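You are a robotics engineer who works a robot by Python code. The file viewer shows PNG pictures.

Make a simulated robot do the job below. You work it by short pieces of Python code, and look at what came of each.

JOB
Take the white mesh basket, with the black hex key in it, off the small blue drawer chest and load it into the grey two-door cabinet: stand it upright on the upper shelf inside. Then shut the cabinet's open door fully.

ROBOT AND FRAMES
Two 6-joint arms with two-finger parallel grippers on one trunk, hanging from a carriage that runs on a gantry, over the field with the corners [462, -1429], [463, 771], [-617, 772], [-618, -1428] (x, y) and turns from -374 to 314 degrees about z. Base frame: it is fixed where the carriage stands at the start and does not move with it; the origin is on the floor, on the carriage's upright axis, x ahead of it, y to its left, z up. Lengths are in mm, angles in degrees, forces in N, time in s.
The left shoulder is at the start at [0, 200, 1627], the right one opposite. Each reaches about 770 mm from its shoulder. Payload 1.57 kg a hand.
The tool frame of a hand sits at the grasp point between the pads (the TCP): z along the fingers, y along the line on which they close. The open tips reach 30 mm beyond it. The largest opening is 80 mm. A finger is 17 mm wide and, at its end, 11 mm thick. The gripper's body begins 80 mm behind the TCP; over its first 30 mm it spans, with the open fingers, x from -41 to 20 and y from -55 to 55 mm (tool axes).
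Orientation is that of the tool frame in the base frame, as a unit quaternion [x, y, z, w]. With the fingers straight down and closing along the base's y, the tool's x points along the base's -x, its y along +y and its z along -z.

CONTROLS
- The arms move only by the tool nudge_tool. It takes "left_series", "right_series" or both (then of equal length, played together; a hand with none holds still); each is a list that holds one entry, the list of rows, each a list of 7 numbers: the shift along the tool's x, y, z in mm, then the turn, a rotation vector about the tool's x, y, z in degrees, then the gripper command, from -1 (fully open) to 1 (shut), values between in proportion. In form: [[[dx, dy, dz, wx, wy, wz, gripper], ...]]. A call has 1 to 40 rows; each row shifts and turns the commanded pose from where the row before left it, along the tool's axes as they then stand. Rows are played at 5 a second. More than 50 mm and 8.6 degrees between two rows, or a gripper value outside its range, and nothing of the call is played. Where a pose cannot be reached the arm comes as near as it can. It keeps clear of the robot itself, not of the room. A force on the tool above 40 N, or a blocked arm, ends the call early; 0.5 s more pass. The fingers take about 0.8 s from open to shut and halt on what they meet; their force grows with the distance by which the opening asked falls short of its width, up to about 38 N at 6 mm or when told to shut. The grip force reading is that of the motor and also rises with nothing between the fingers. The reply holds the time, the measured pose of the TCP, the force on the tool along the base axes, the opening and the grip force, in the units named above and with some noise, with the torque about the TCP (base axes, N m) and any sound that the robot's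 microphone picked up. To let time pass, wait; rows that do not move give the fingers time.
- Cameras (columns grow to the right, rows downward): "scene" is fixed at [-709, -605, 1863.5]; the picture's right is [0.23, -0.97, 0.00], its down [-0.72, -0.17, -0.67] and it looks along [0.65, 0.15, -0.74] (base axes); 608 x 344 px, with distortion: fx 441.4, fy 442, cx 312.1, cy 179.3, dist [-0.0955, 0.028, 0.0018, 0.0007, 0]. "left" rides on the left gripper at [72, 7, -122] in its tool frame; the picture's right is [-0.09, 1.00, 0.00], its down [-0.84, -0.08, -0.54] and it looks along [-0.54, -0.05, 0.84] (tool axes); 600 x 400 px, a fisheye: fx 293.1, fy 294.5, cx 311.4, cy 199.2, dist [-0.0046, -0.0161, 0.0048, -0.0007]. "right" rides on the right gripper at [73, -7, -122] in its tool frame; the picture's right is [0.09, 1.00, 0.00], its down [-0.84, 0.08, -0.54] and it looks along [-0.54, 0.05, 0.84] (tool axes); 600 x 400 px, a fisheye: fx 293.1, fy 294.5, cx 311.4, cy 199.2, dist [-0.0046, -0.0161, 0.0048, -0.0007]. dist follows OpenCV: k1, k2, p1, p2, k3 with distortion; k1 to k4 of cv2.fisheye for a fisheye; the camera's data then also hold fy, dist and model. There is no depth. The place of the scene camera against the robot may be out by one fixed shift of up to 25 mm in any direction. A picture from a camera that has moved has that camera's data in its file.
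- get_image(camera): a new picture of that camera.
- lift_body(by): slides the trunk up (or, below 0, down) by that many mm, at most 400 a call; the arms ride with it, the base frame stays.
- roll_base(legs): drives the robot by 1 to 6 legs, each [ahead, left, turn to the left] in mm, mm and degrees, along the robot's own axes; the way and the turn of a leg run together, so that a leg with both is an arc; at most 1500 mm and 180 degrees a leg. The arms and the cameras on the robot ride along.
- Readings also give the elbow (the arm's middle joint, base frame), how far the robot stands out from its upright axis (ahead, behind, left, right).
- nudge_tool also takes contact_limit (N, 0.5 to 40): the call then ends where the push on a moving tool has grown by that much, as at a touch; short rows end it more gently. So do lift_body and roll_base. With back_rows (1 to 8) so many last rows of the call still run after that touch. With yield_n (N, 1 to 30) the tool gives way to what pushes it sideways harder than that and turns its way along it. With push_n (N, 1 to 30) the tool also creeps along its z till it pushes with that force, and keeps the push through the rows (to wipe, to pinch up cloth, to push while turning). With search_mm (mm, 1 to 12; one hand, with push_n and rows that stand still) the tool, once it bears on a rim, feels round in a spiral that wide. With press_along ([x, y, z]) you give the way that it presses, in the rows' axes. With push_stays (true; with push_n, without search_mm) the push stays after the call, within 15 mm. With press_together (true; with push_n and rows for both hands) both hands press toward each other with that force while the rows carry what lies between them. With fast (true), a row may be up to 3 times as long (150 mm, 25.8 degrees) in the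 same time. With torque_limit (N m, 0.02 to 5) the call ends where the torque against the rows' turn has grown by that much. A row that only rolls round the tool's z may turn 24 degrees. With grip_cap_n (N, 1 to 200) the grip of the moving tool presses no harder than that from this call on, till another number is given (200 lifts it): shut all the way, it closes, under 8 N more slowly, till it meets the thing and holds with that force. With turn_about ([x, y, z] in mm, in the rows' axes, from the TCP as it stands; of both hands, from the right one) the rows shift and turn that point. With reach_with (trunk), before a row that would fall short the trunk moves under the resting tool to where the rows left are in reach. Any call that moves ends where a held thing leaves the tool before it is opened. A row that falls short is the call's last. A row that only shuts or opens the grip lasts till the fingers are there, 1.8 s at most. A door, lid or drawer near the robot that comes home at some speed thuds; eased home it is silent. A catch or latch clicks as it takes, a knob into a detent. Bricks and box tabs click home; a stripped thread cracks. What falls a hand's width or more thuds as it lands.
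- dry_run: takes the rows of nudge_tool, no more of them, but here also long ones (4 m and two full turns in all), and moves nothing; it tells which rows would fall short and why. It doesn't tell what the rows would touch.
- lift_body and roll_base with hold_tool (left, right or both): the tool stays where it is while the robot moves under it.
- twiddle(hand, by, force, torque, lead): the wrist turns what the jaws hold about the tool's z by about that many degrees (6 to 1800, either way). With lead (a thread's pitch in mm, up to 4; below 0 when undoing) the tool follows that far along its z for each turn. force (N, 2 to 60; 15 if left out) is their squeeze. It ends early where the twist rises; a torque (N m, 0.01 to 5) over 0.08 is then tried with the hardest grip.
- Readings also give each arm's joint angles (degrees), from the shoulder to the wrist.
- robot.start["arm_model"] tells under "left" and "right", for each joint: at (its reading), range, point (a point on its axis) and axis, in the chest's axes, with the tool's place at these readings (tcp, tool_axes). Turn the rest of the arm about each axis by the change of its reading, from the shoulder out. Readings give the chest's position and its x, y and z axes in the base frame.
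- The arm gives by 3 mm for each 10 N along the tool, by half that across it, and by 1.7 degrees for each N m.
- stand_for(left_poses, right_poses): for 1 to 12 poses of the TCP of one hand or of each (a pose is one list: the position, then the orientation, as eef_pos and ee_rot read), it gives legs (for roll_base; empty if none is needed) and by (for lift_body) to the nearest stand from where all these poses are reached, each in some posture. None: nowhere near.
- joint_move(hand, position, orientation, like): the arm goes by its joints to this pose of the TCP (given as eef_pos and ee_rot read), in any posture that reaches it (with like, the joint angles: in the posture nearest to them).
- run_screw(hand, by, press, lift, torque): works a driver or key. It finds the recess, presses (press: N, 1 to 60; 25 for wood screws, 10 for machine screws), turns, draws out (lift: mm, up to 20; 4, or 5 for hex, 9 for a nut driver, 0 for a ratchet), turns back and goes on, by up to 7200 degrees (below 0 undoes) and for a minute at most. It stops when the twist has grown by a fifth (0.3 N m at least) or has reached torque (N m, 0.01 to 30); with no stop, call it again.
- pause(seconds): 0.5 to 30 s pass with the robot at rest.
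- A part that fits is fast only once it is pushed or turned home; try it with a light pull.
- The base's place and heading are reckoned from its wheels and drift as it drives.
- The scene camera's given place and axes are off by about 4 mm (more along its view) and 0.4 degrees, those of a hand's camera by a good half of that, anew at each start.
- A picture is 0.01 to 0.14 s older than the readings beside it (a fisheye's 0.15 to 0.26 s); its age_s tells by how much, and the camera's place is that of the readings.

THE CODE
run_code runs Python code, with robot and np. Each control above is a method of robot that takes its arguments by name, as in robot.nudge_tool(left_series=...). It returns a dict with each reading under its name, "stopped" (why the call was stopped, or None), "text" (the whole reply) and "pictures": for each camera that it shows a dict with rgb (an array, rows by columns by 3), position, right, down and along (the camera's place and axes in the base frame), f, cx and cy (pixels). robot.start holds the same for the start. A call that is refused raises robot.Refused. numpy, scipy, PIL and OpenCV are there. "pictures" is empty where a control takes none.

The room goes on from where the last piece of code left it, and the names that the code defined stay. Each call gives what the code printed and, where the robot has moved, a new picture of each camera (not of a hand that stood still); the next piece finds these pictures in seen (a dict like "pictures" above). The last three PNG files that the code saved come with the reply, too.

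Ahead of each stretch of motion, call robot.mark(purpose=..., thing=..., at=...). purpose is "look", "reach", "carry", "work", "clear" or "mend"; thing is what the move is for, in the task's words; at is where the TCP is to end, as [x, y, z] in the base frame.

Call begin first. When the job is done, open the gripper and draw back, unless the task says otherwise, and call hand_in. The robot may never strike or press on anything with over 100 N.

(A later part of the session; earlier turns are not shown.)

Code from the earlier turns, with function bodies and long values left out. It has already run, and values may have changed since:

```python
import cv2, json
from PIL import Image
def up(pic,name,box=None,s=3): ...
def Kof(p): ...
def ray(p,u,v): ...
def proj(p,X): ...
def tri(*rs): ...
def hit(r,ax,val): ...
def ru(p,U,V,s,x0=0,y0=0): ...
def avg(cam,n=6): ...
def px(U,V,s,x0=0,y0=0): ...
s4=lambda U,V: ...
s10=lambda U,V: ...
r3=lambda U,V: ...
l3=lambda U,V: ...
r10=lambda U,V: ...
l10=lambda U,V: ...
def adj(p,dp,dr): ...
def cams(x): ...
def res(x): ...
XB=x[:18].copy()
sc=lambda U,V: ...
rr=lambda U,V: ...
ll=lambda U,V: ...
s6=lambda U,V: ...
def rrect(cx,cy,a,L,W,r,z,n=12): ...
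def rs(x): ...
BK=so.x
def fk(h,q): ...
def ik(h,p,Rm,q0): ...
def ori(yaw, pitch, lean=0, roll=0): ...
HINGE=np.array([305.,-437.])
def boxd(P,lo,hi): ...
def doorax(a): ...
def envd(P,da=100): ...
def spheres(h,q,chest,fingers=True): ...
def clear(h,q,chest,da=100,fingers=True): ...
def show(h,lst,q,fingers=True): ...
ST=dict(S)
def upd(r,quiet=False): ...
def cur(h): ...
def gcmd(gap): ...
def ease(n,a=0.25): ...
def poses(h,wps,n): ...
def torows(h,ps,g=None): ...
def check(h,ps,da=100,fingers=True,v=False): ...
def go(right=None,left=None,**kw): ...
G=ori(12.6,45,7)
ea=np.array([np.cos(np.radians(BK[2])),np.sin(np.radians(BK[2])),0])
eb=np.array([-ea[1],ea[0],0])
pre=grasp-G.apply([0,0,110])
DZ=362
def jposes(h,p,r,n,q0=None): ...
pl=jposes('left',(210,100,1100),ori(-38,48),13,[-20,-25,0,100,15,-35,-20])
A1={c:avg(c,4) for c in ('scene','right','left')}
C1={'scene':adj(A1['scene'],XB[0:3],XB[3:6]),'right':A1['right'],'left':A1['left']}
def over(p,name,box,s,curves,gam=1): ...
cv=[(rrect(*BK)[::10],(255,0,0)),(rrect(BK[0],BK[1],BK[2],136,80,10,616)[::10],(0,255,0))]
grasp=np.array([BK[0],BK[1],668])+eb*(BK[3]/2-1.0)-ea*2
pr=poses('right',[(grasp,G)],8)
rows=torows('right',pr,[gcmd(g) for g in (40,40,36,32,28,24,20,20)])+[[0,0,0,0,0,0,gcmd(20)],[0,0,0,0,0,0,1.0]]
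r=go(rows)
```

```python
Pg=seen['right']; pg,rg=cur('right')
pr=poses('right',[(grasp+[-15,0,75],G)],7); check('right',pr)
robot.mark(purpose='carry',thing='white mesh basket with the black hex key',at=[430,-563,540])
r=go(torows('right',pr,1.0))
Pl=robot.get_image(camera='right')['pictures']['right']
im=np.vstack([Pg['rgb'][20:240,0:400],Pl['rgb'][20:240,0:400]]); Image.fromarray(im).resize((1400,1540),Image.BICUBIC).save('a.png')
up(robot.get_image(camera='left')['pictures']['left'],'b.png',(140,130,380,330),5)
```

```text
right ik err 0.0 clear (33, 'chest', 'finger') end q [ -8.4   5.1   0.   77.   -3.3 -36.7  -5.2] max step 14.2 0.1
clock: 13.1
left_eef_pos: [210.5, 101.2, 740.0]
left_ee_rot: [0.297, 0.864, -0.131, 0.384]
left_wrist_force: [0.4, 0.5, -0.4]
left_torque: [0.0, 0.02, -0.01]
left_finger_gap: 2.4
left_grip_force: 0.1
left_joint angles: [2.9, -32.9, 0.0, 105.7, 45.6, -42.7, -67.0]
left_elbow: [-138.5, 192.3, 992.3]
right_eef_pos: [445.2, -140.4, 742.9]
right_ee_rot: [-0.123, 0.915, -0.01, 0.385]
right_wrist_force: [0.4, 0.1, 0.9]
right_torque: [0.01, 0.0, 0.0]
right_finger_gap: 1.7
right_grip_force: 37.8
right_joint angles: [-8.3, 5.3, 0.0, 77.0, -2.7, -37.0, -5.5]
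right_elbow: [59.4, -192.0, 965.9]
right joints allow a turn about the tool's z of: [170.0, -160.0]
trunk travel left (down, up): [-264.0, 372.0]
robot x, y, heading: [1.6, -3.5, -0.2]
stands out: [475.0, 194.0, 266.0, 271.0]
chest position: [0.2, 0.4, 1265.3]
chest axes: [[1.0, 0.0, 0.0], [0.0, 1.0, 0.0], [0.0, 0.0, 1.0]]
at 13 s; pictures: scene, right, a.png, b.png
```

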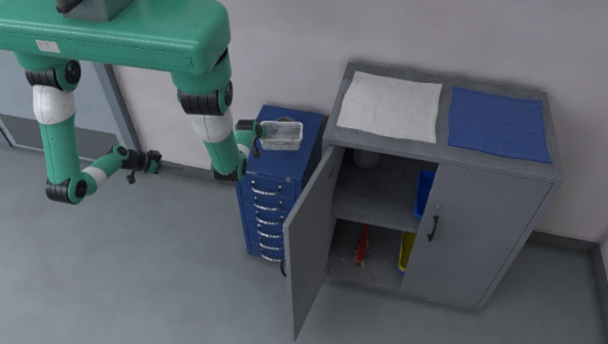

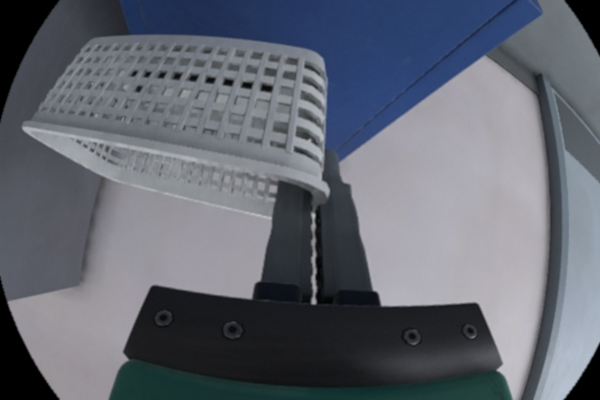

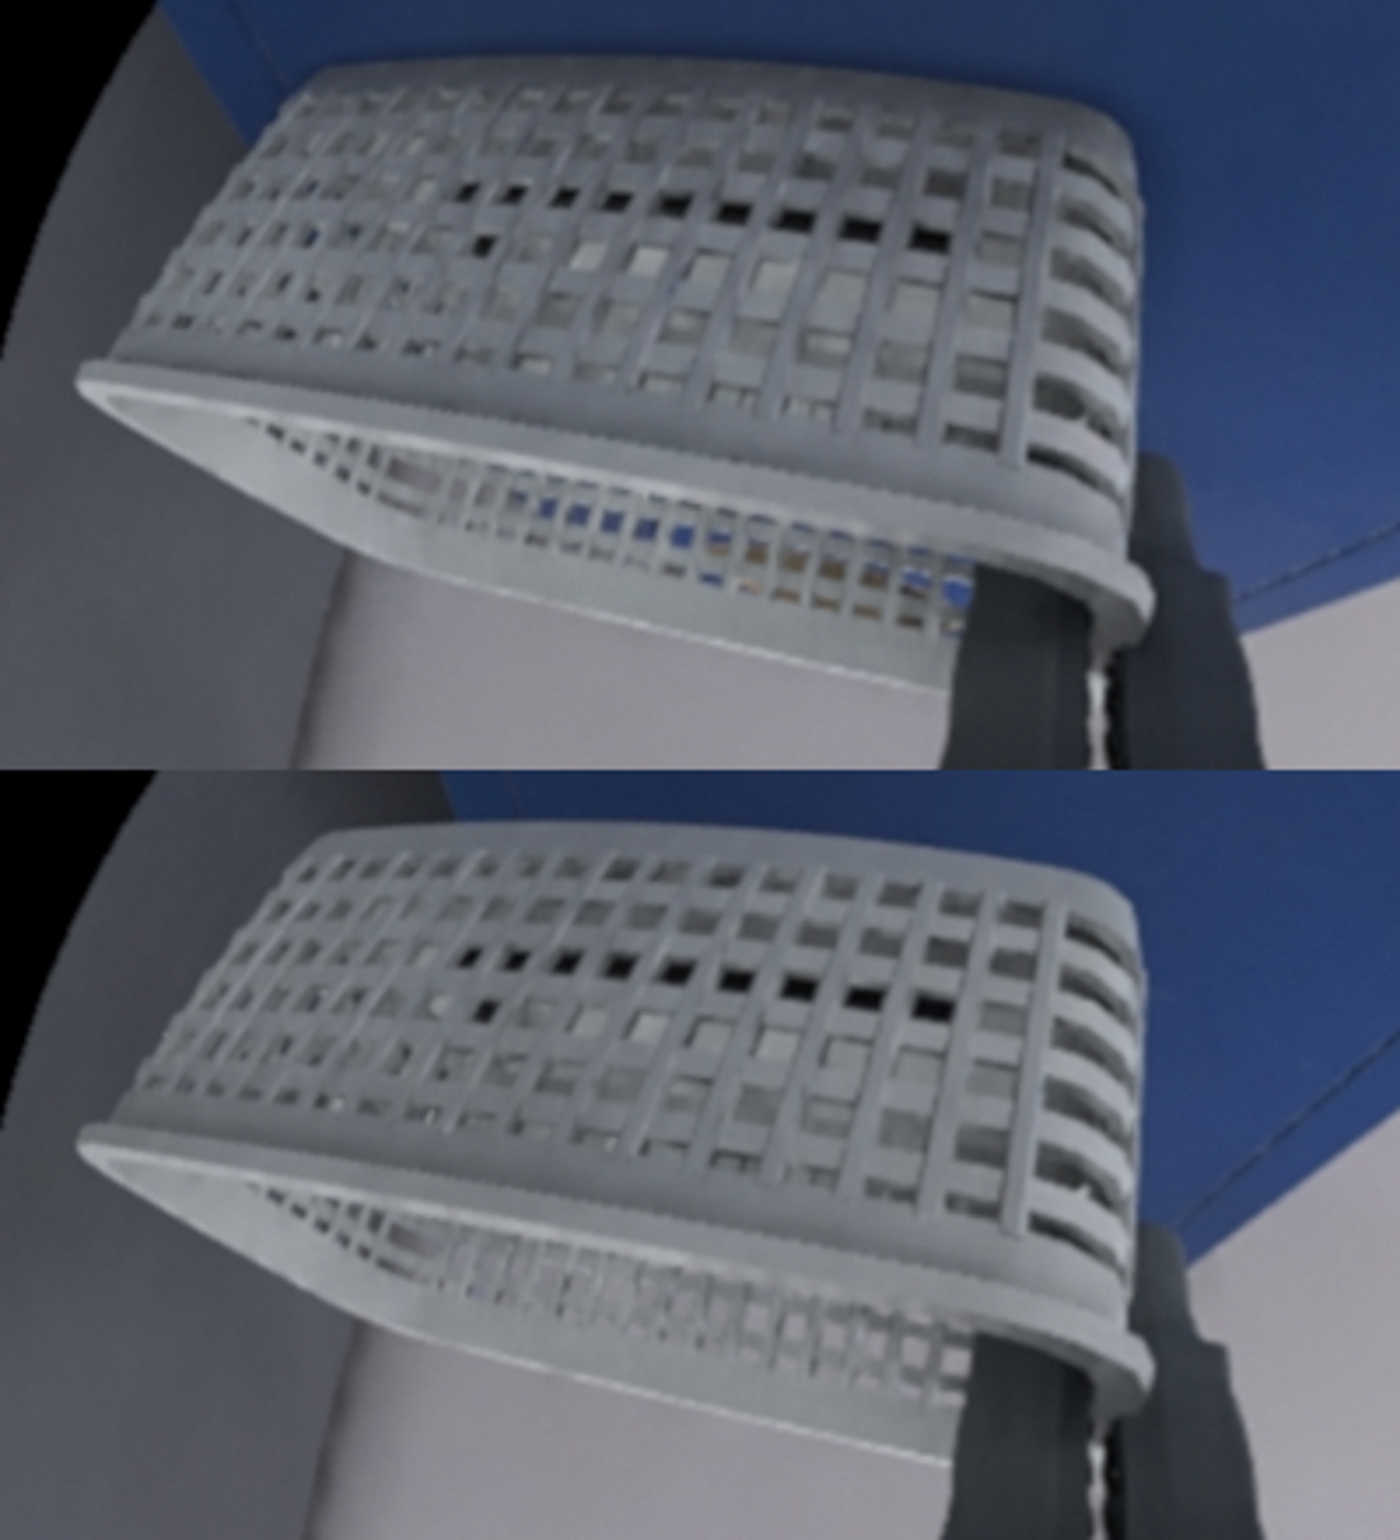

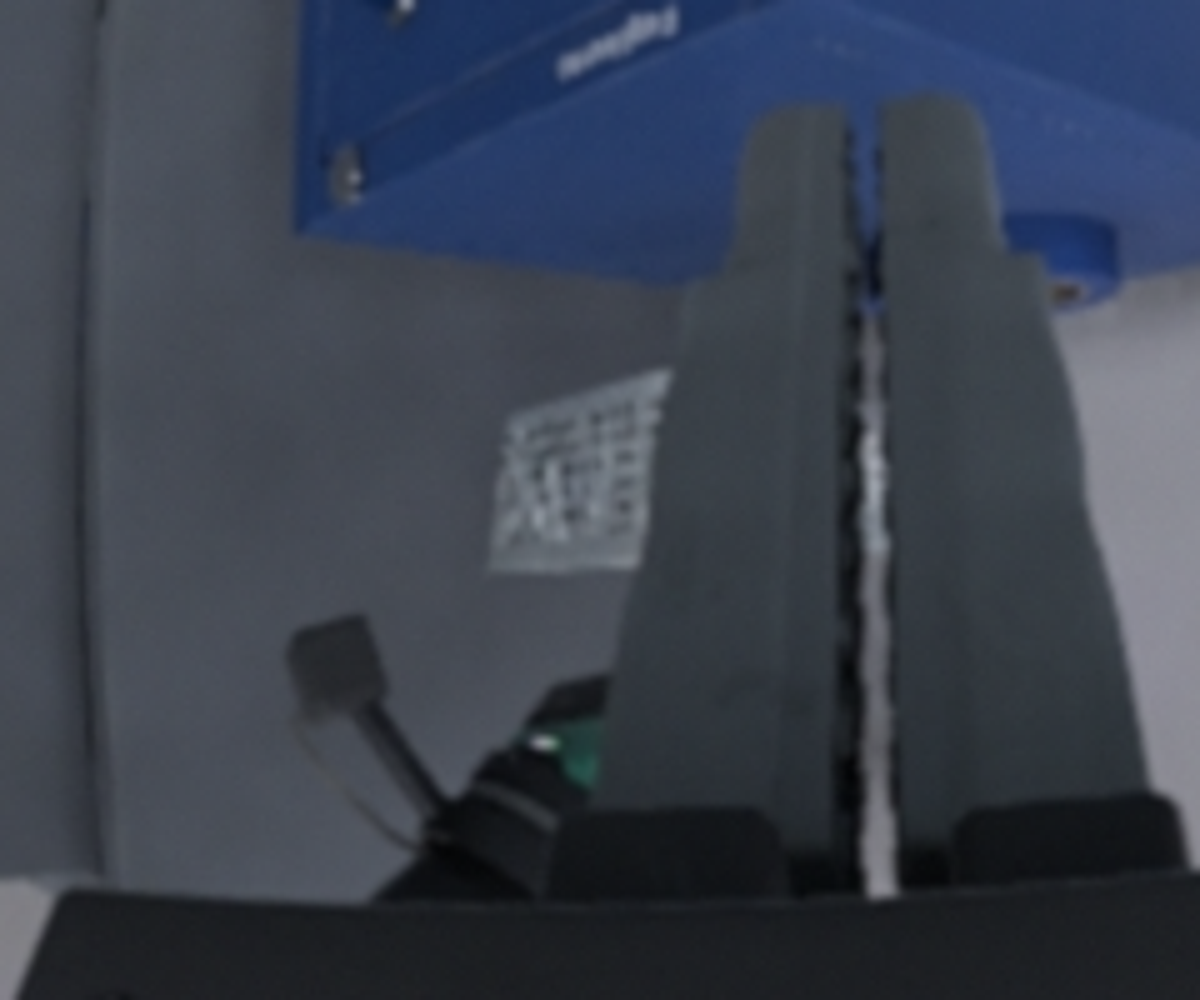

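```python
u,n=doorax(100)
def hitplane(r,p0,nn):
    o,d=r; return o+d*((p0-o)@nn)/(d@nn)
for q in [(40,102),(27,162)]:
    X=hitplane(ray(A1['left'],*q),np.r_[HINGE+n*8,0],np.r_[n,0]); print('handle foot',X,(X[:2]-HINGE)@u)
ch=(-90,-400,1065)
for r_,z,y0,y1,p0,p1 in [(200,620,-62,-42,52,72),(190,600,-60,-42,50,70)]:
    L=[]
    for a in np.linspace(100,0,11):
        u,n=doorax(a); t=1-a/100; o=ori(y0+(y1-y0)*t,p0+(p1-p0)*t); tip=np.r_[HINGE+u*r_+n*14,z]
        L.append((ch,tip-o.apply([0,0,30]),o,a))
    show('left',L,ST['left_joint angles'],False); print()
print(clear('left',ST['left_joint angles'],ch))
O=ori(0,45,7)
q=show('right',[((0,0,1265),(275,-165,790),O),(ch,(185,-565,590),O),(ch,(300,-565,580),O),(ch,(430,-565,570),O),(ch,(430,-565,520),O)],ST['right_joint angles'])
pr=poses('right',[((275,-165,790),O)],10); check('right',pr)
print(robot.dry_run(right_series=[torows('right',pr,1.0)])['text'])
```

```text
handle foot [  13.8 -377.5  501.8] 297.0580697633063
handle foot [  13.7 -377.5  618.6] 297.1857119288318
[ -90 -400 1065] [  99.4 -367.6  638.5] 100.0 [-15.1 -34.6   0.  126.4  40.8 -55.  -57.8] 16.5 (6, 'door', 'body')
[ -90 -400 1065] [  92.9 -402.   637.6] 90.0 [-25.5 -32.5   0.  125.4  36.4 -50.4 -47.1] 0.0 (33, 'door', 'body')
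[ -90 -400 1065] [  92.4 -436.9  636.8] 80.0 [-43.1 -29.9   0.  122.4  19.7 -39.1 -24. ] 0.0 (48, 'door', 'body')
[ -90 -400 1065] [  98.  -471.2  635.9] 70.0 [-54.1 -25.    0.  118.    2.8 -35.   -3.2] 0.0 (61, 'door', 'body')
[ -90 -400 1065] [ 109.5 -503.9  635. ] 60.0 [-59.8 -19.1   0.  112.3  -9.  -33.6  10.4] 0.0 (74, 'door', 'body')
[ -90 -400 1065] [ 126.5 -534.   634.1] 50.0 [-62.  -13.    0.  105.7 -16.7 -32.1  19. ] 0.0 (82, 'door', 'body')
[ -90 -400 1065] [ 148.4 -560.6  633.2] 40.0 [-62.2  -7.    0.   98.2 -22.5 -29.6  25.2] 0.0 (76, 'door', 'body')
[ -90 -400 1065] [ 174.5 -582.8  632.2] 30.0 [-61.1  -1.    0.   89.9 -27.9 -26.2  30.8] 0.0 (68, 'door', 'body')
[ -90 -400 1065] [ 204.1 -600.1  631.2] 20.0 [-59.1   4.8   0.   81.  -34.4 -21.9  37.4] 0.0 (58, 'door', 'body')
[ -90 -400 1065] [ 236.2 -611.9  630.3] 10.0 [-56.7  10.6   0.   71.2 -44.6 -17.1  47.7] 0.0 (48, 'door', 'body')
[ -90 -400 1065] [ 269.8 -617.9  629.3] 0.0 [-53.8  16.6   0.   60.5 -64.7 -12.4  67.9] 0.0 (36, 'door', 'body')

[ -90 -400 1065] [ 108.8 -370.3  619.3] 100.0 [-15.5 -31.6   0.  122.3  38.8 -55.  -55.8] 10.4 (6, 'door', 'body')
[ -90 -400 1065] [ 102.5 -402.9  618.5] 90.0 [-27.6 -30.3   0.  121.2  32.6 -48.1 -43.2] 0.0 (28, 'door', 'body')
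[ -90 -400 1065] [ 102.  -436.   617.6] 80.0 [-42.6 -27.7   0.  118.2  18.  -38.7 -22.4] 0.0 (42, 'door', 'body')
[ -90 -400 1065] [ 107.3 -468.6  616.8] 70.0 [-52.5 -23.3   0.  113.9   3.1 -34.7  -3.8] 0.0 (56, 'door', 'body')
[ -90 -400 1065] [ 118.1 -499.6  615.9] 60.0 [-57.8 -17.9   0.  108.4  -7.8 -32.8   9.2] 0.0 (70, 'door', 'body')
[ -90 -400 1065] [ 134.1 -528.2  615. ] 50.0 [-60.1 -12.2   0.  102.  -15.4 -31.   17.9] 0.0 (80, 'door', 'body')
[ -90 -400 1065] [ 154.8 -553.5  614.1] 40.0 [-60.4  -6.5   0.   94.7 -21.2 -28.4  24.2] 0.0 (74, 'door', 'body')
[ -90 -400 1065] [ 179.6 -574.7  613.2] 30.0 [-59.5  -0.7   0.   86.7 -26.7 -24.8  29.9] 0.0 (66, 'door', 'body')
[ -90 -400 1065] [ 207.7 -591.2  612.2] 20.0 [-57.8   4.9   0.   77.9 -33.3 -20.5  36.6] 0.0 (57, 'door', 'body')
[ -90 -400 1065] [ 238.1 -602.4  611.2] 10.0 [-55.4  10.6   0.   68.3 -44.  -15.6  47.3] 0.0 (46, 'door', 'body')
[ -90 -400 1065] [ 270.1 -608.1  610.3] 0.0 [-52.7  16.5   0.   57.6 -66.8 -10.9  70.1] 0.0 (34, 'door', 'body')

(35, 'handle', 'body')
[   0    0 1265] [ 275 -165  790] 100 [-25.  -27.    0.  117.3 -28.1 -53.1  31.6] 0.0 (115, 'door', 'elbow')
[ -90 -400 1065] [ 185 -565  590] 100 [-25.  -27.    0.  117.3 -28.1 -53.1  31.6] 0.0 (77, 'door', 'body')
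[ -90 -400 1065] [ 300 -565  580] 100 [-13.2  -6.2   0.   98.8 -18.5 -50.6  16.6] 0.0 (57, 'door', 'body')
[ -90 -400 1065] [ 430 -565  570] 100 [ -8.5  20.3   0.   62.  -17.5 -39.2  14.8] 0.0 (55, 'shelf', 'finger')
[ -90 -400 1065] [ 430 -565  520] 100 [ -8.5  27.2   0.   36.8 -29.9 -22.4  29.2] 0.0 (5, 'shelf', 'finger')
right ik err 0.0 clear (103, 'chest', 'finger') end q [-24.9 -27.    0.  117.3 -28.1 -53.   31.5] max step 23.5 1.7
every row is in reach
at 13 s; pictures: scene
```

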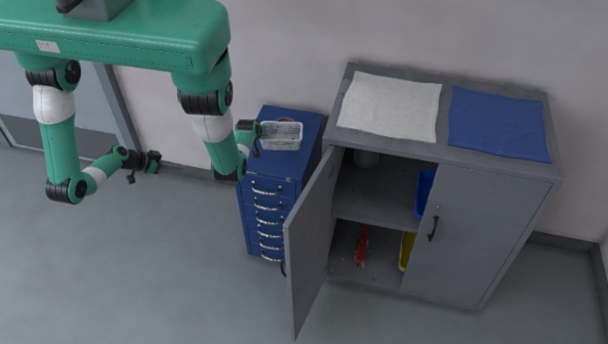

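```python
pr=poses('right',[((275,-185,790),O)],10); check('right',pr)
robot.mark(purpose='carry',thing='white mesh basket with the black hex key',at=[425,-565,540])
r=go(torows('right',pr,1.0))
if r['stopped'] is None: r=upd(robot.lift_body(by=190),True); print(r['stopped'],cur('right')[0],ST['right_finger_gap'])
if r['stopped'] is None and cur('right')[0][2]>970:
    r=upd(robot.roll_base(legs=[[-100,-380,0]]))
```

```text
right ik err 0.0 clear (103, 'chest', 'finger') end q [-16.2 -28.4   0.  118.  -21.9 -48.7  21.7] max step 24.0 1.7
clock: 15.6
left_eef_pos: [210.6, 101.2, 740.0]
left_ee_rot: [0.297, 0.864, -0.131, 0.384]
left_wrist_force: [0.2, -0.5, 0.6]
left_torque: [0.01, 0.03, 0.0]
left_finger_gap: 2.4
left_grip_force: 0.0
left_joint angles: [2.9, -32.9, 0.0, 105.7, 45.6, -42.7, -67.0]
left_elbow: [-138.5, 192.3, 992.3]
right_eef_pos: [276.9, -184.8, 790.9]
right_ee_rot: [-0.024, 0.921, -0.058, 0.384]
right_wrist_force: [-0.3, -0.3, -0.6]
right_torque: [0.04, 0.0, -0.01]
right_finger_gap: 1.7
right_grip_force: 37.9
right_joint angles: [-16.4, -28.3, 0.0, 117.9, -22.3, -48.5, 21.9]
right_elbow: [-110.9, -232.1, 982.4]
right joints allow a turn about the tool's z of: [150.0, -190.0]
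trunk travel left (down, up): [-264.0, 372.0]
robot x, y, heading: [1.6, -3.5, -0.2]
stands out: [303.0, 194.0, 266.0, 287.0]
chest position: [0.2, 0.4, 1265.3]
chest axes: [[1.0, 0.0, 0.0], [0.0, 1.0, 0.0], [0.0, 0.0, 1.0]]
None [ 275.2 -185.4  980. ] 1.7
clock: 21.1
left_eef_pos: [110.8, -275.5, 928.6]
left_ee_rot: [0.295, 0.865, -0.13, 0.385]
left_wrist_force: [0.1, 0.0, 0.2]
left_torque: [0.05, -0.02, -0.01]
left_finger_gap: 2.4
left_grip_force: 0.0
left_joint angles: [2.7, -32.9, 0.0, 105.9, 45.4, -42.7, -66.6]
left_elbow: [-236.0, -186.4, 1184.0]
right_eef_pos: [177.2, -560.3, 979.8]
right_ee_rot: [-0.027, 0.921, -0.057, 0.384]
right_wrist_force: [-0.1, 0.4, -0.7]
right_torque: [0.04, 0.0, -0.03]
right_finger_gap: 1.7
right_grip_force: 38.2
right_joint angles: [-16.3, -28.3, 0.0, 118.0, -22.2, -48.6, 21.7]
right_elbow: [-205.2, -609.5, 1173.9]
trunk travel left (down, up): [-453.0, 183.0]
robot x, y, heading: [-98.4, -376.6, 0.3]
stands out: [303.0, 194.0, 266.0, 287.0]
chest position: [-99.0, -376.8, 1453.1]
chest axes: [[1.0, 0.0043, 0.0], [-0.0043, 1.0, -0.0001], [0.0, 0.0001, 1.0]]
at 21 s; pictures: scene, right, left
```

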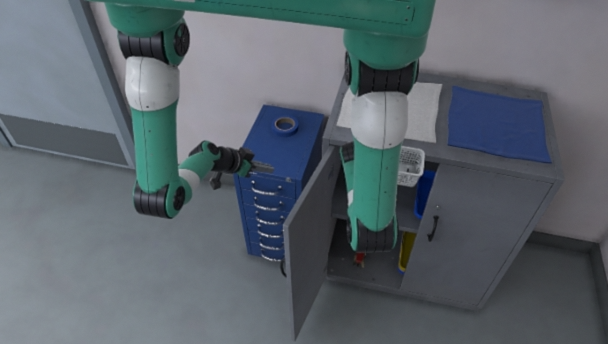

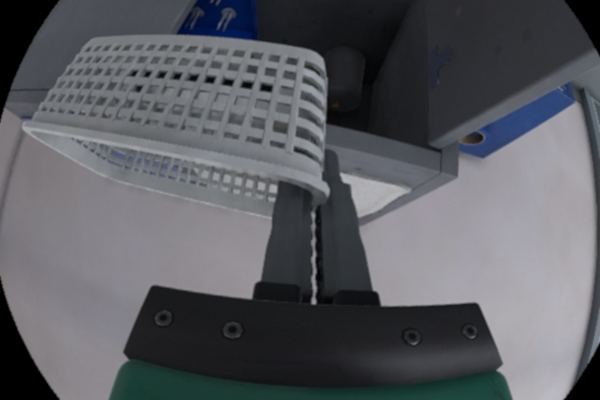

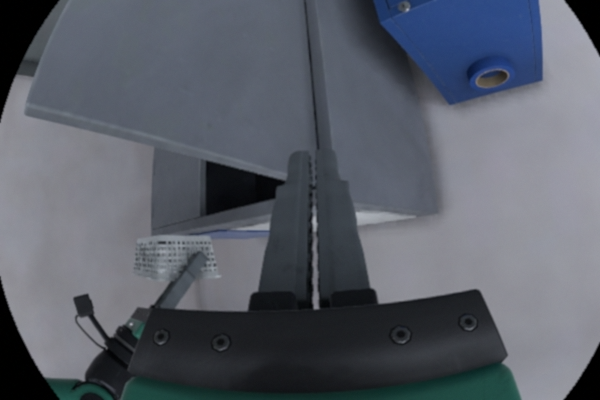

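```python
A2={c:avg(c,4) for c in ('scene','right','left')}
def line(*ps,n=60): return np.vstack([np.linspace(np.array(a,float),b,n) for a,b in zip(ps[:-1],ps[1:])])
def model(da=100):
    u,n=doorax(da); d=lambda r,t,z: np.r_[HINGE+u*r+n*t,z]
    return [(line((305,-406,0),(305,-406,898),(305,-1157,898),(305,-1157,0)),(255,0,0)),(line((305,-406,898),(750,-406,898)),(255,0,0)),
    (line((305,-433,60),(305,-433,872),(305,-781,872),(305,-781,60)),(255,255,0)),
    (line(d(0,8,60),d(0,8,872),d(348,8,872),d(348,8,60)),(0,255,0)),(line(d(0,-8,872),d(348,-8,872),d(348,-8,60)),(0,255,0)),
    (line((330,-433,488),(330,-781,488)),(0,255,255)),(line((360,-39,616),(360,-319,616),(762,-319,616),(762,-39,616),(360,-39,616)),(255,0,255))]
over(A2['right'],'a.png',(0,0,600,260),3,model(),0.7); over(A2['left'],'b.png',(0,0,600,330),3,model(),0.8)
print(clear('left',ST['left_joint angles'],np.array(ST['chest position'])-[0,0,390]),clear('right',ST['right_joint angles'],np.array(ST['chest position'])-[0,0,390]))
```

```text
(44, 'handle', 'body') (75, 'door', 'body')
at 21 s; pictures: a.png, b.png
```

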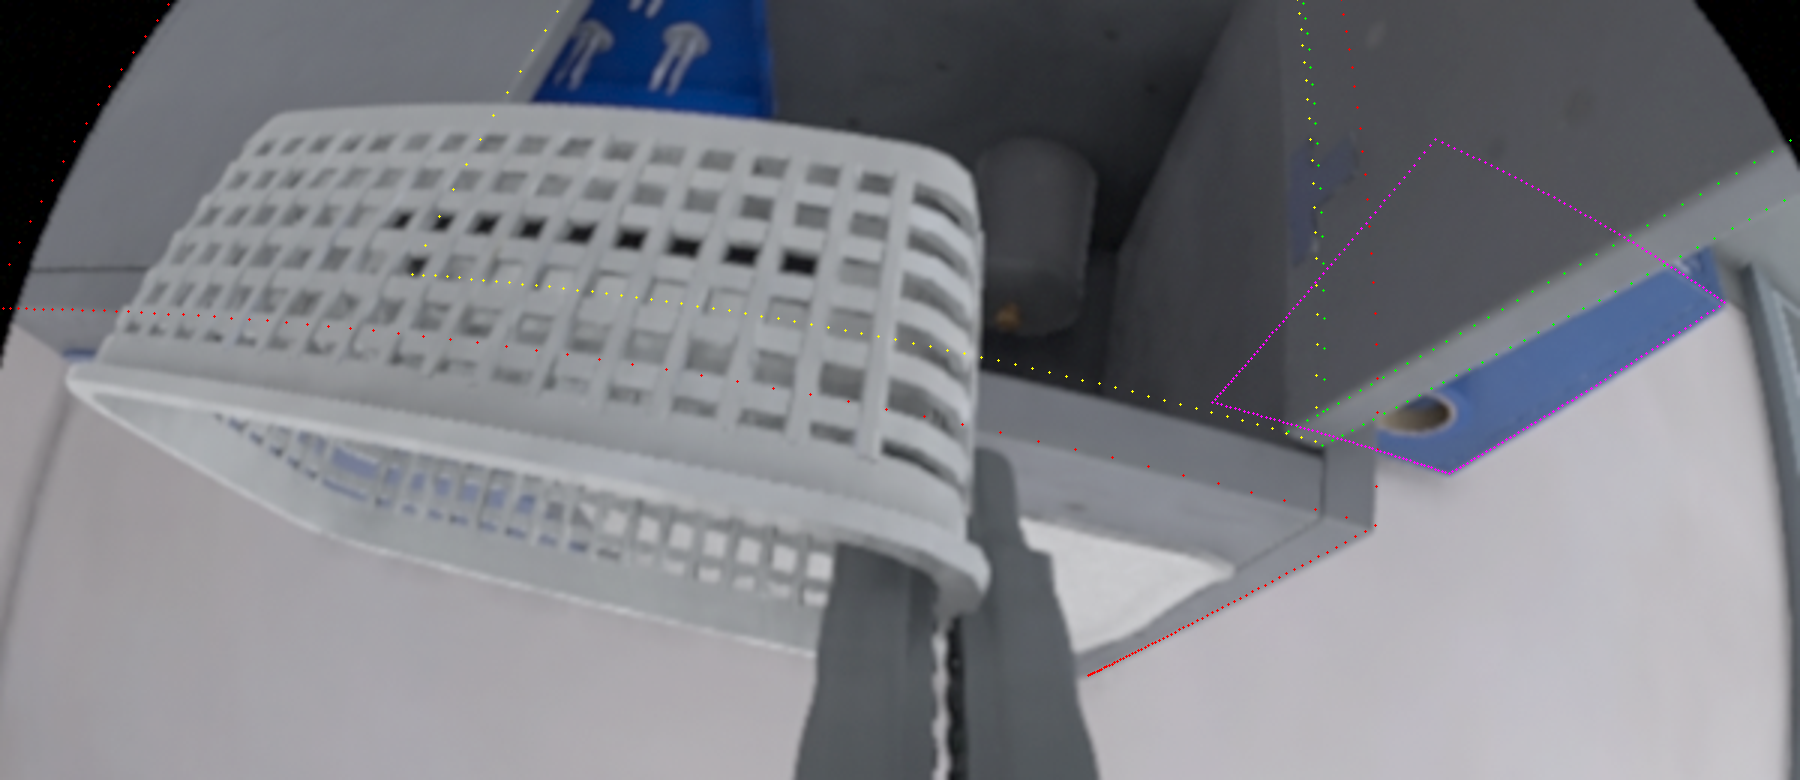

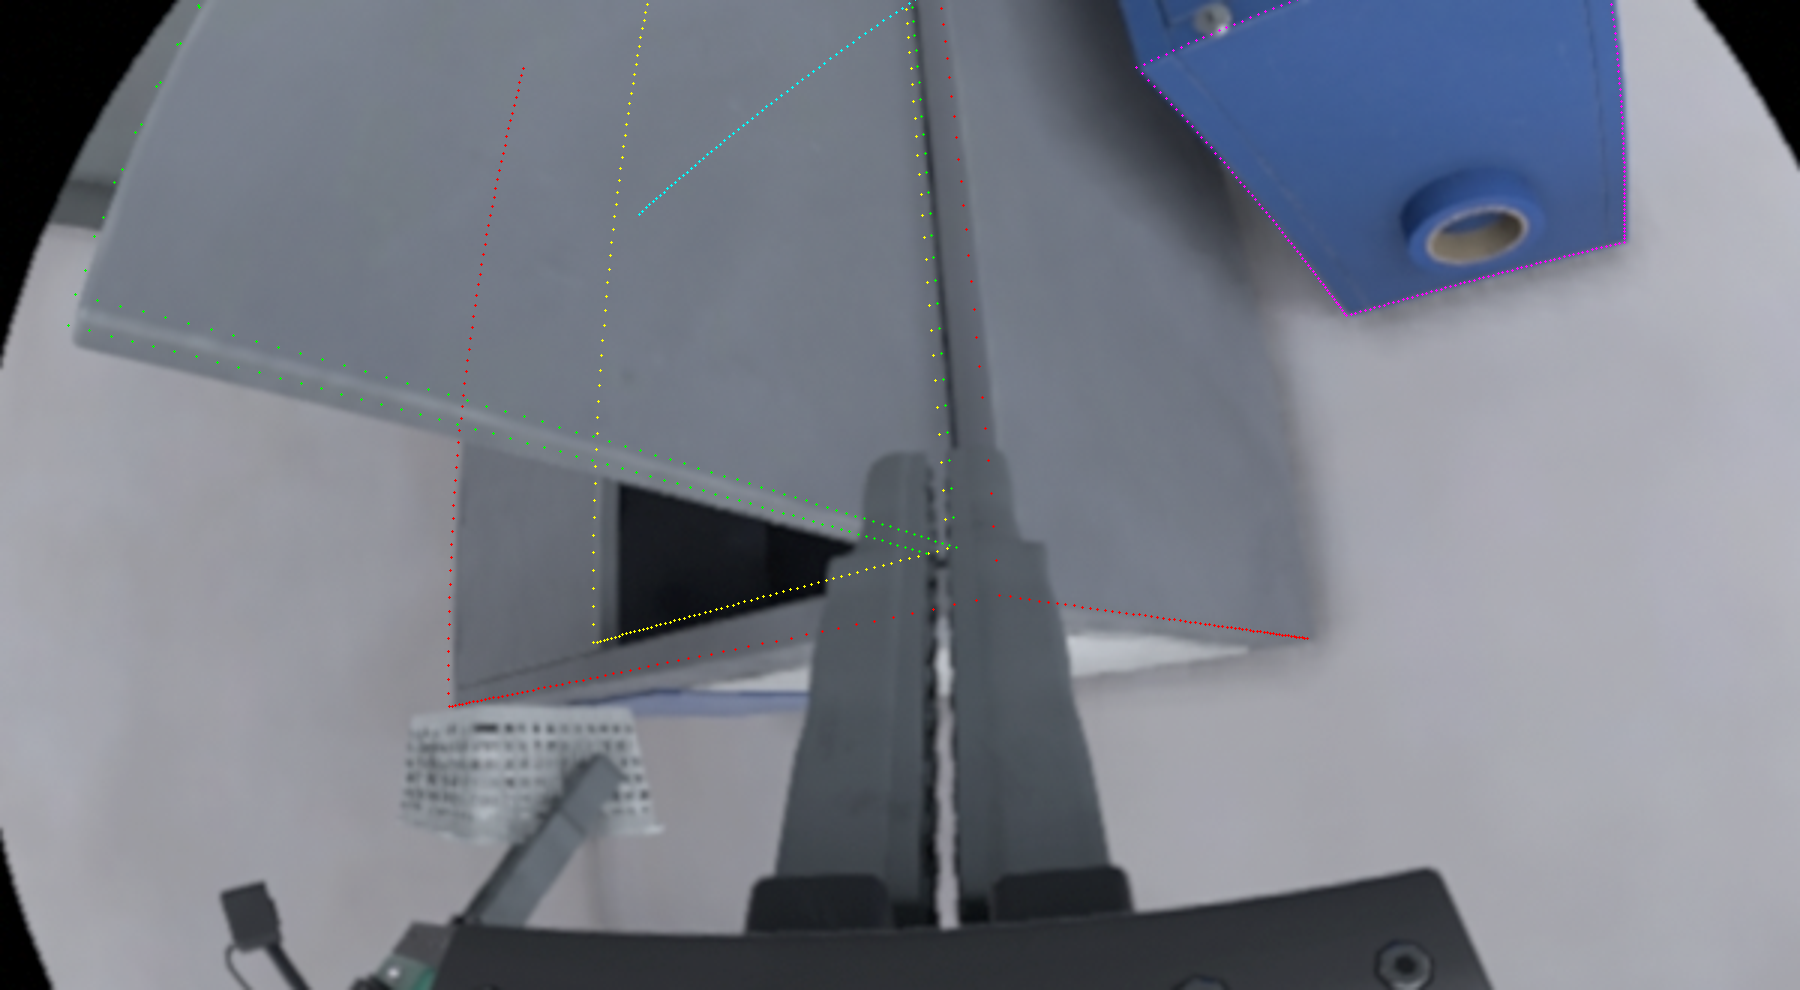

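```python
robot.mark(purpose='carry',thing='white mesh basket with the black hex key',at=[425,-565,540])
r=upd(robot.lift_body(by=-392))
A3={c:avg(c,4) for c in ('scene','right','left')}
over(A3['right'],'a.png',(0,0,600,330),3,model(),0.6); over(A3['left'],'b.png',(0,0,600,330),3,model(),0.8)
```

```text
clock: 26.4
left_eef_pos: [110.1, -274.7, 539.0]
left_ee_rot: [0.296, 0.865, -0.13, 0.385]
left_wrist_force: [0.1, -0.1, -1.0]
left_torque: [-0.01, 0.03, -0.03]
left_finger_gap: 2.4
left_grip_force: 0.1
left_joint angles: [2.7, -33.0, 0.0, 106.0, 45.3, -42.7, -66.5]
left_elbow: [-234.5, -184.4, 789.5]
right_eef_pos: [176.6, -560.4, 589.2]
right_ee_rot: [-0.027, 0.921, -0.057, 0.384]
right_wrist_force: [0.2, 0.2, -0.8]
right_torque: [0.03, 0.04, -0.02]
right_finger_gap: 1.7
right_grip_force: 37.9
right_joint angles: [-16.5, -28.3, 0.0, 118.2, -22.3, -48.9, 21.9]
right_elbow: [-208.3, -608.7, 779.4]
trunk travel left (down, up): [-61.0, 575.0]
robot x, y, heading: [-98.6, -377.1, 0.3]
stands out: [303.0, 194.0, 266.0, 287.0]
chest position: [-100.3, -376.3, 1062.2]
chest axes: [[1.0, 0.0043, 0.0], [-0.0043, 1.0, 0.0], [0.0, 0.0, 1.0]]
at 26 s; pictures: scene, right, left, a.png, b.png
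```

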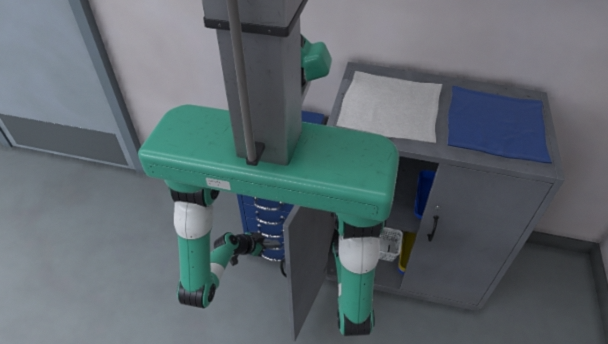

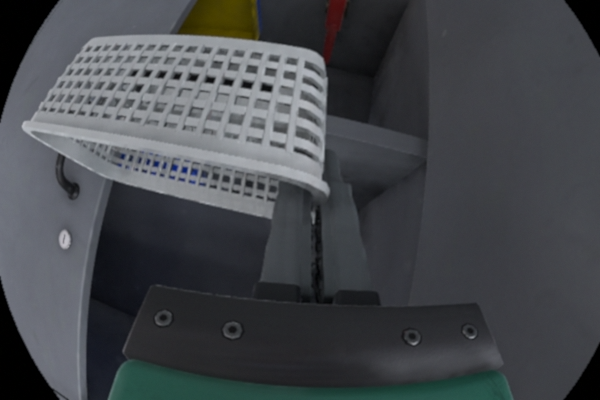

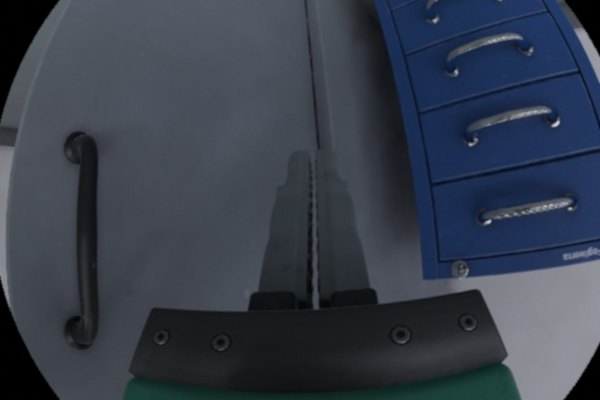

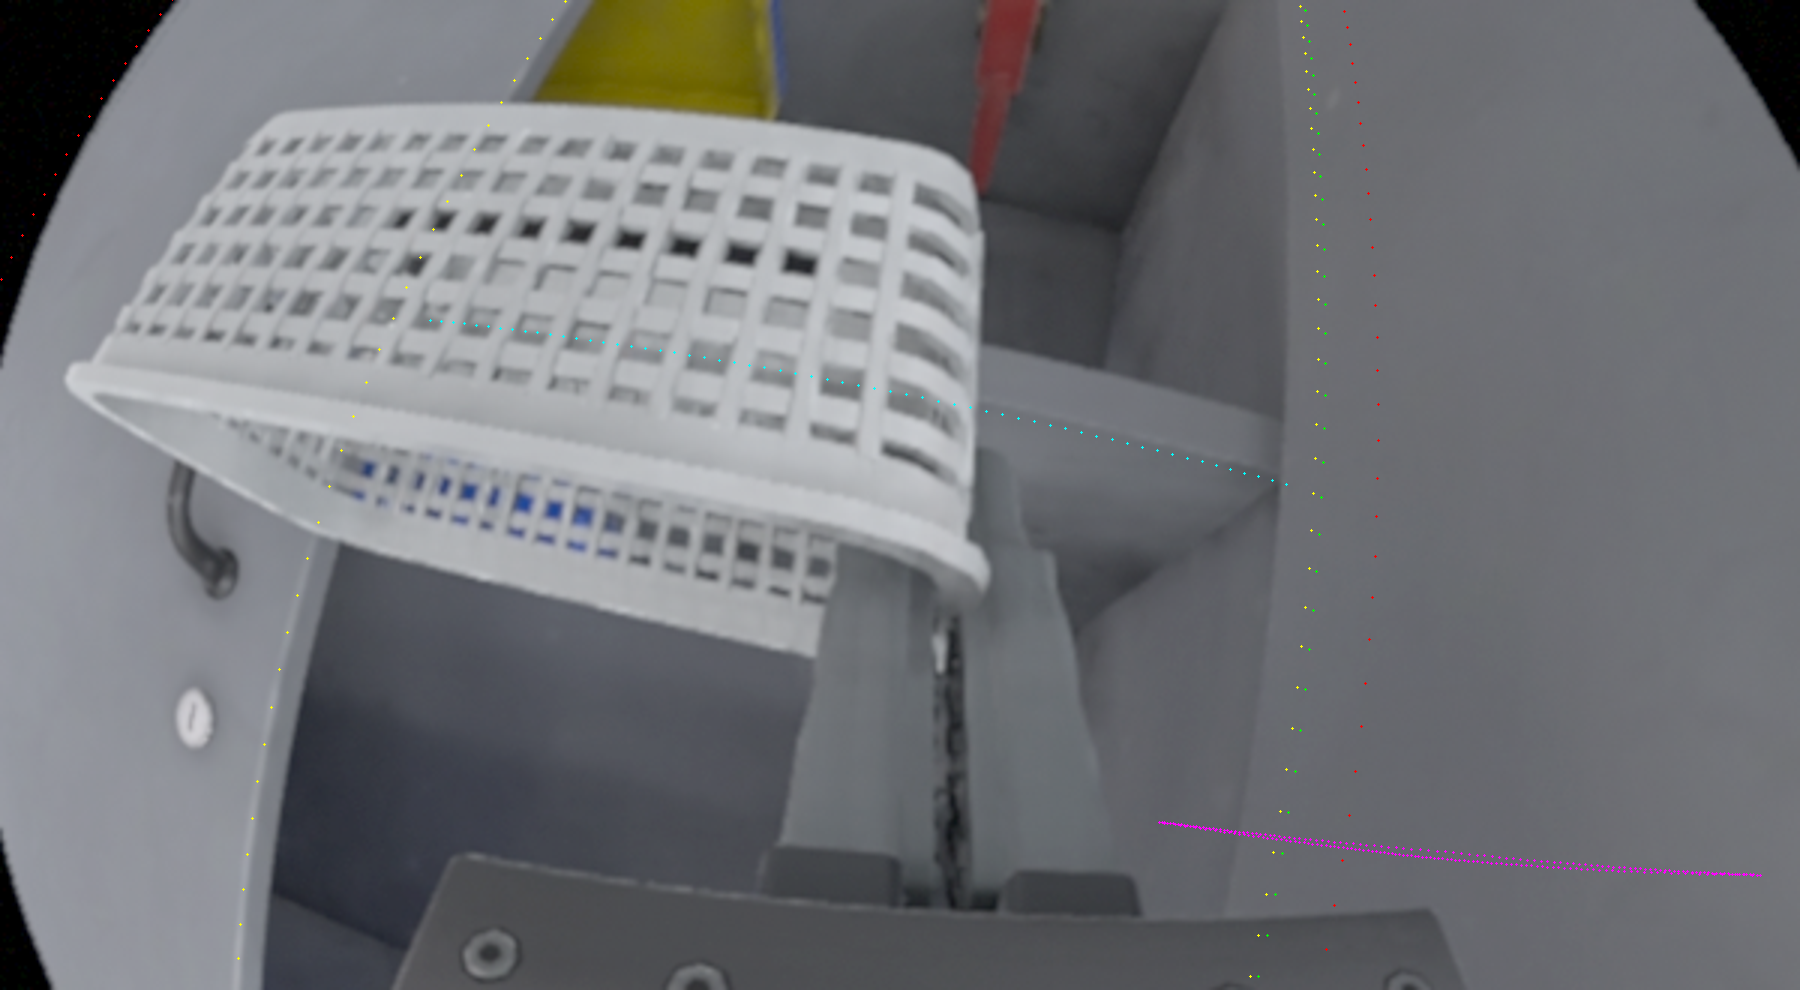

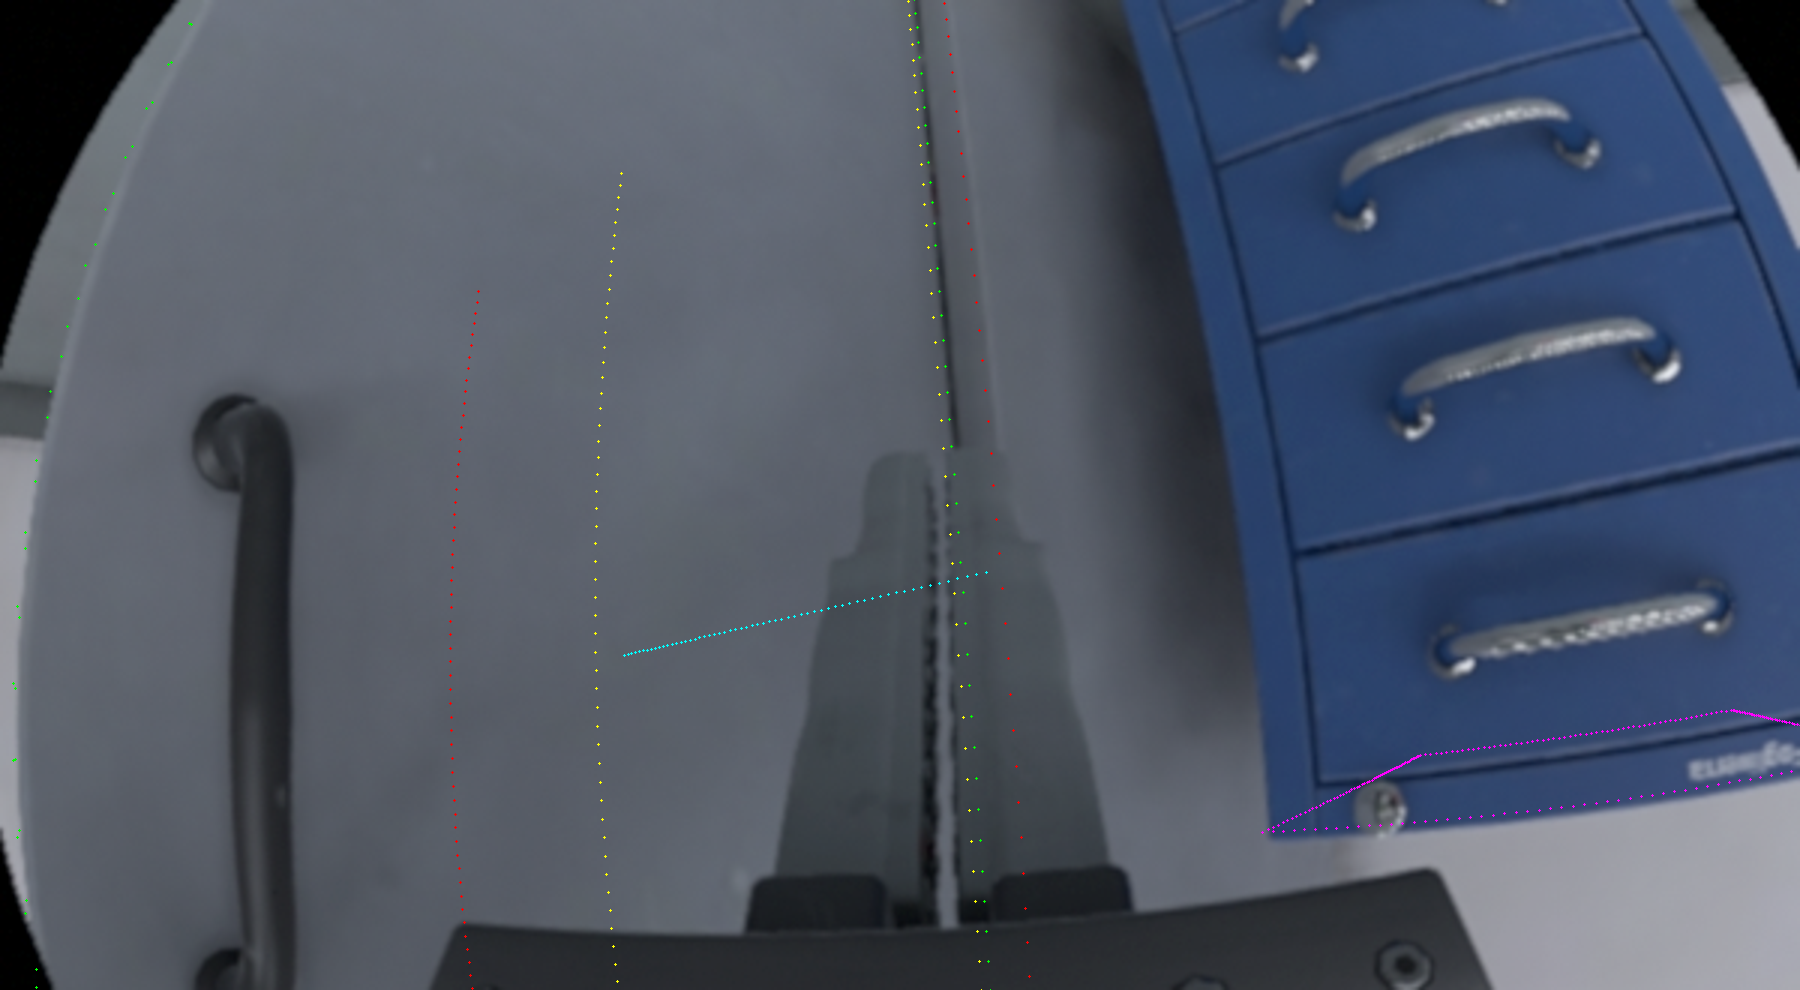

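```python
pr=poses('right',[((300,-560,582),O),((400,-560,570),O),((425,-560,552),O)],12); check('right',pr)
robot.mark(purpose='carry',thing='white mesh basket with the black hex key',at=[425,-560,541])
r=go(torows('right',pr,1.0))
if r['stopped'] is None:
    p0,_=cur('right'); pr=[(p0+(np.array([425,-560,532.])-p0)*t,O) for t in np.linspace(0,1,11)[1:]]
    r=go(torows('right',pr,1.0),contact_limit=3)
```

```text
right ik err 0.0 clear (37, 'shelf', 'finger') end q [ -5.5  22.4   0.   54.8 -16.2 -33.4  12.6] max step 29.1 0.1
clock: 29.2
left_eef_pos: [109.6, -275.4, 538.1]
left_ee_rot: [0.295, 0.865, -0.13, 0.385]
left_wrist_force: [-0.3, -0.6, 0.9]
left_torque: [0.01, -0.03, 0.0]
left_finger_gap: 2.4
left_grip_force: 0.1
left_joint angles: [2.6, -32.9, 0.0, 105.9, 45.4, -42.6, -66.6]
left_elbow: [-234.5, -184.4, 789.5]
right_eef_pos: [425.5, -561.6, 551.8]
right_ee_rot: [-0.023, 0.921, -0.057, 0.384]
right_wrist_force: [-0.5, -0.1, 0.2]
right_torque: [0.04, 0.03, -0.01]
right_finger_gap: 1.7
right_grip_force: 37.9
right_joint angles: [-5.4, 21.9, 0.0, 55.2, -16.7, -33.2, 13.2]
right_elbow: [43.6, -563.2, 793.2]
right joints allow a turn about the tool's z of: [160.0, -180.0]
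trunk travel left (down, up): [-61.0, 575.0]
robot x, y, heading: [-98.6, -377.1, 0.3]
stands out: [551.0, 194.0, 266.0, 268.0]
chest position: [-100.3, -376.3, 1062.2]
chest axes: [[1.0, 0.0042, 0.0], [-0.0042, 1.0, 0.0], [0.0, 0.0, 1.0]]
clock: 31.6
left_eef_pos: [109.9, -275.4, 538.2]
left_ee_rot: [0.295, 0.865, -0.13, 0.385]
left_wrist_force: [-0.2, 0.1, -0.2]
left_torque: [0.03, -0.01, -0.02]
left_finger_gap: 2.4
left_grip_force: 0.0
left_joint angles: [2.6, -32.9, 0.0, 105.8, 45.4, -42.6, -66.6]
left_elbow: [-234.5, -184.4, 789.5]
right_eef_pos: [424.6, -559.8, 532.0]
right_ee_rot: [-0.023, 0.923, -0.058, 0.381]
right_wrist_force: [0.4, 0.7, -0.9]
right_torque: [-0.02, -0.02, -0.04]
right_finger_gap: 1.7
right_grip_force: 38.6
right_joint angles: [-5.7, 24.5, 0.0, 45.9, -20.5, -27.4, 17.6]
right_elbow: [54.7, -560.3, 800.1]
right joints allow a turn about the tool's z of: [150.0, -190.0]
trunk travel left (down, up): [-61.0, 575.0]
robot x, y, heading: [-98.6, -377.1, 0.3]
stands out: [551.0, 194.0, 266.0, 269.0]
chest position: [-100.2, -376.3, 1062.2]
chest axes: [[1.0, 0.0043, 0.0], [-0.0043, 1.0, 0.0], [0.0, 0.0, 1.0]]
at 32 s; pictures: scene, right
```

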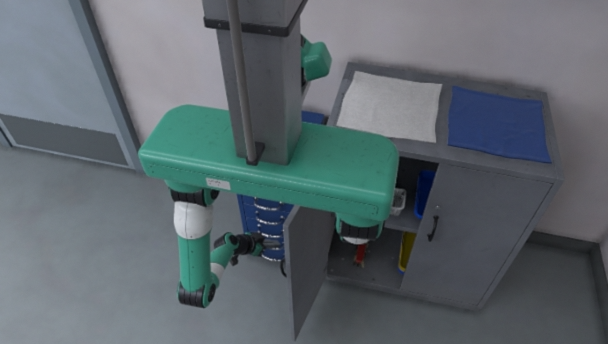

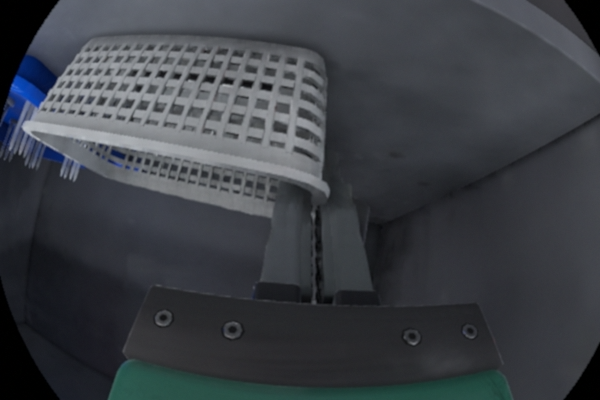

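```python
A4={c:avg(c,4) for c in ('right',)}
over(A4['right'],'a.png',(0,0,600,330),3,[(line((330,-433,488),(330,-781,488)),(0,255,255)),(line((330,-781,478),(330,-433,478),(740,-433,478)),(255,0,0))],0.6)
print(A4['right']['position'])
```

```text
[ 288.  -561.8  567.6]
at 32 s; pictures: a.png
```

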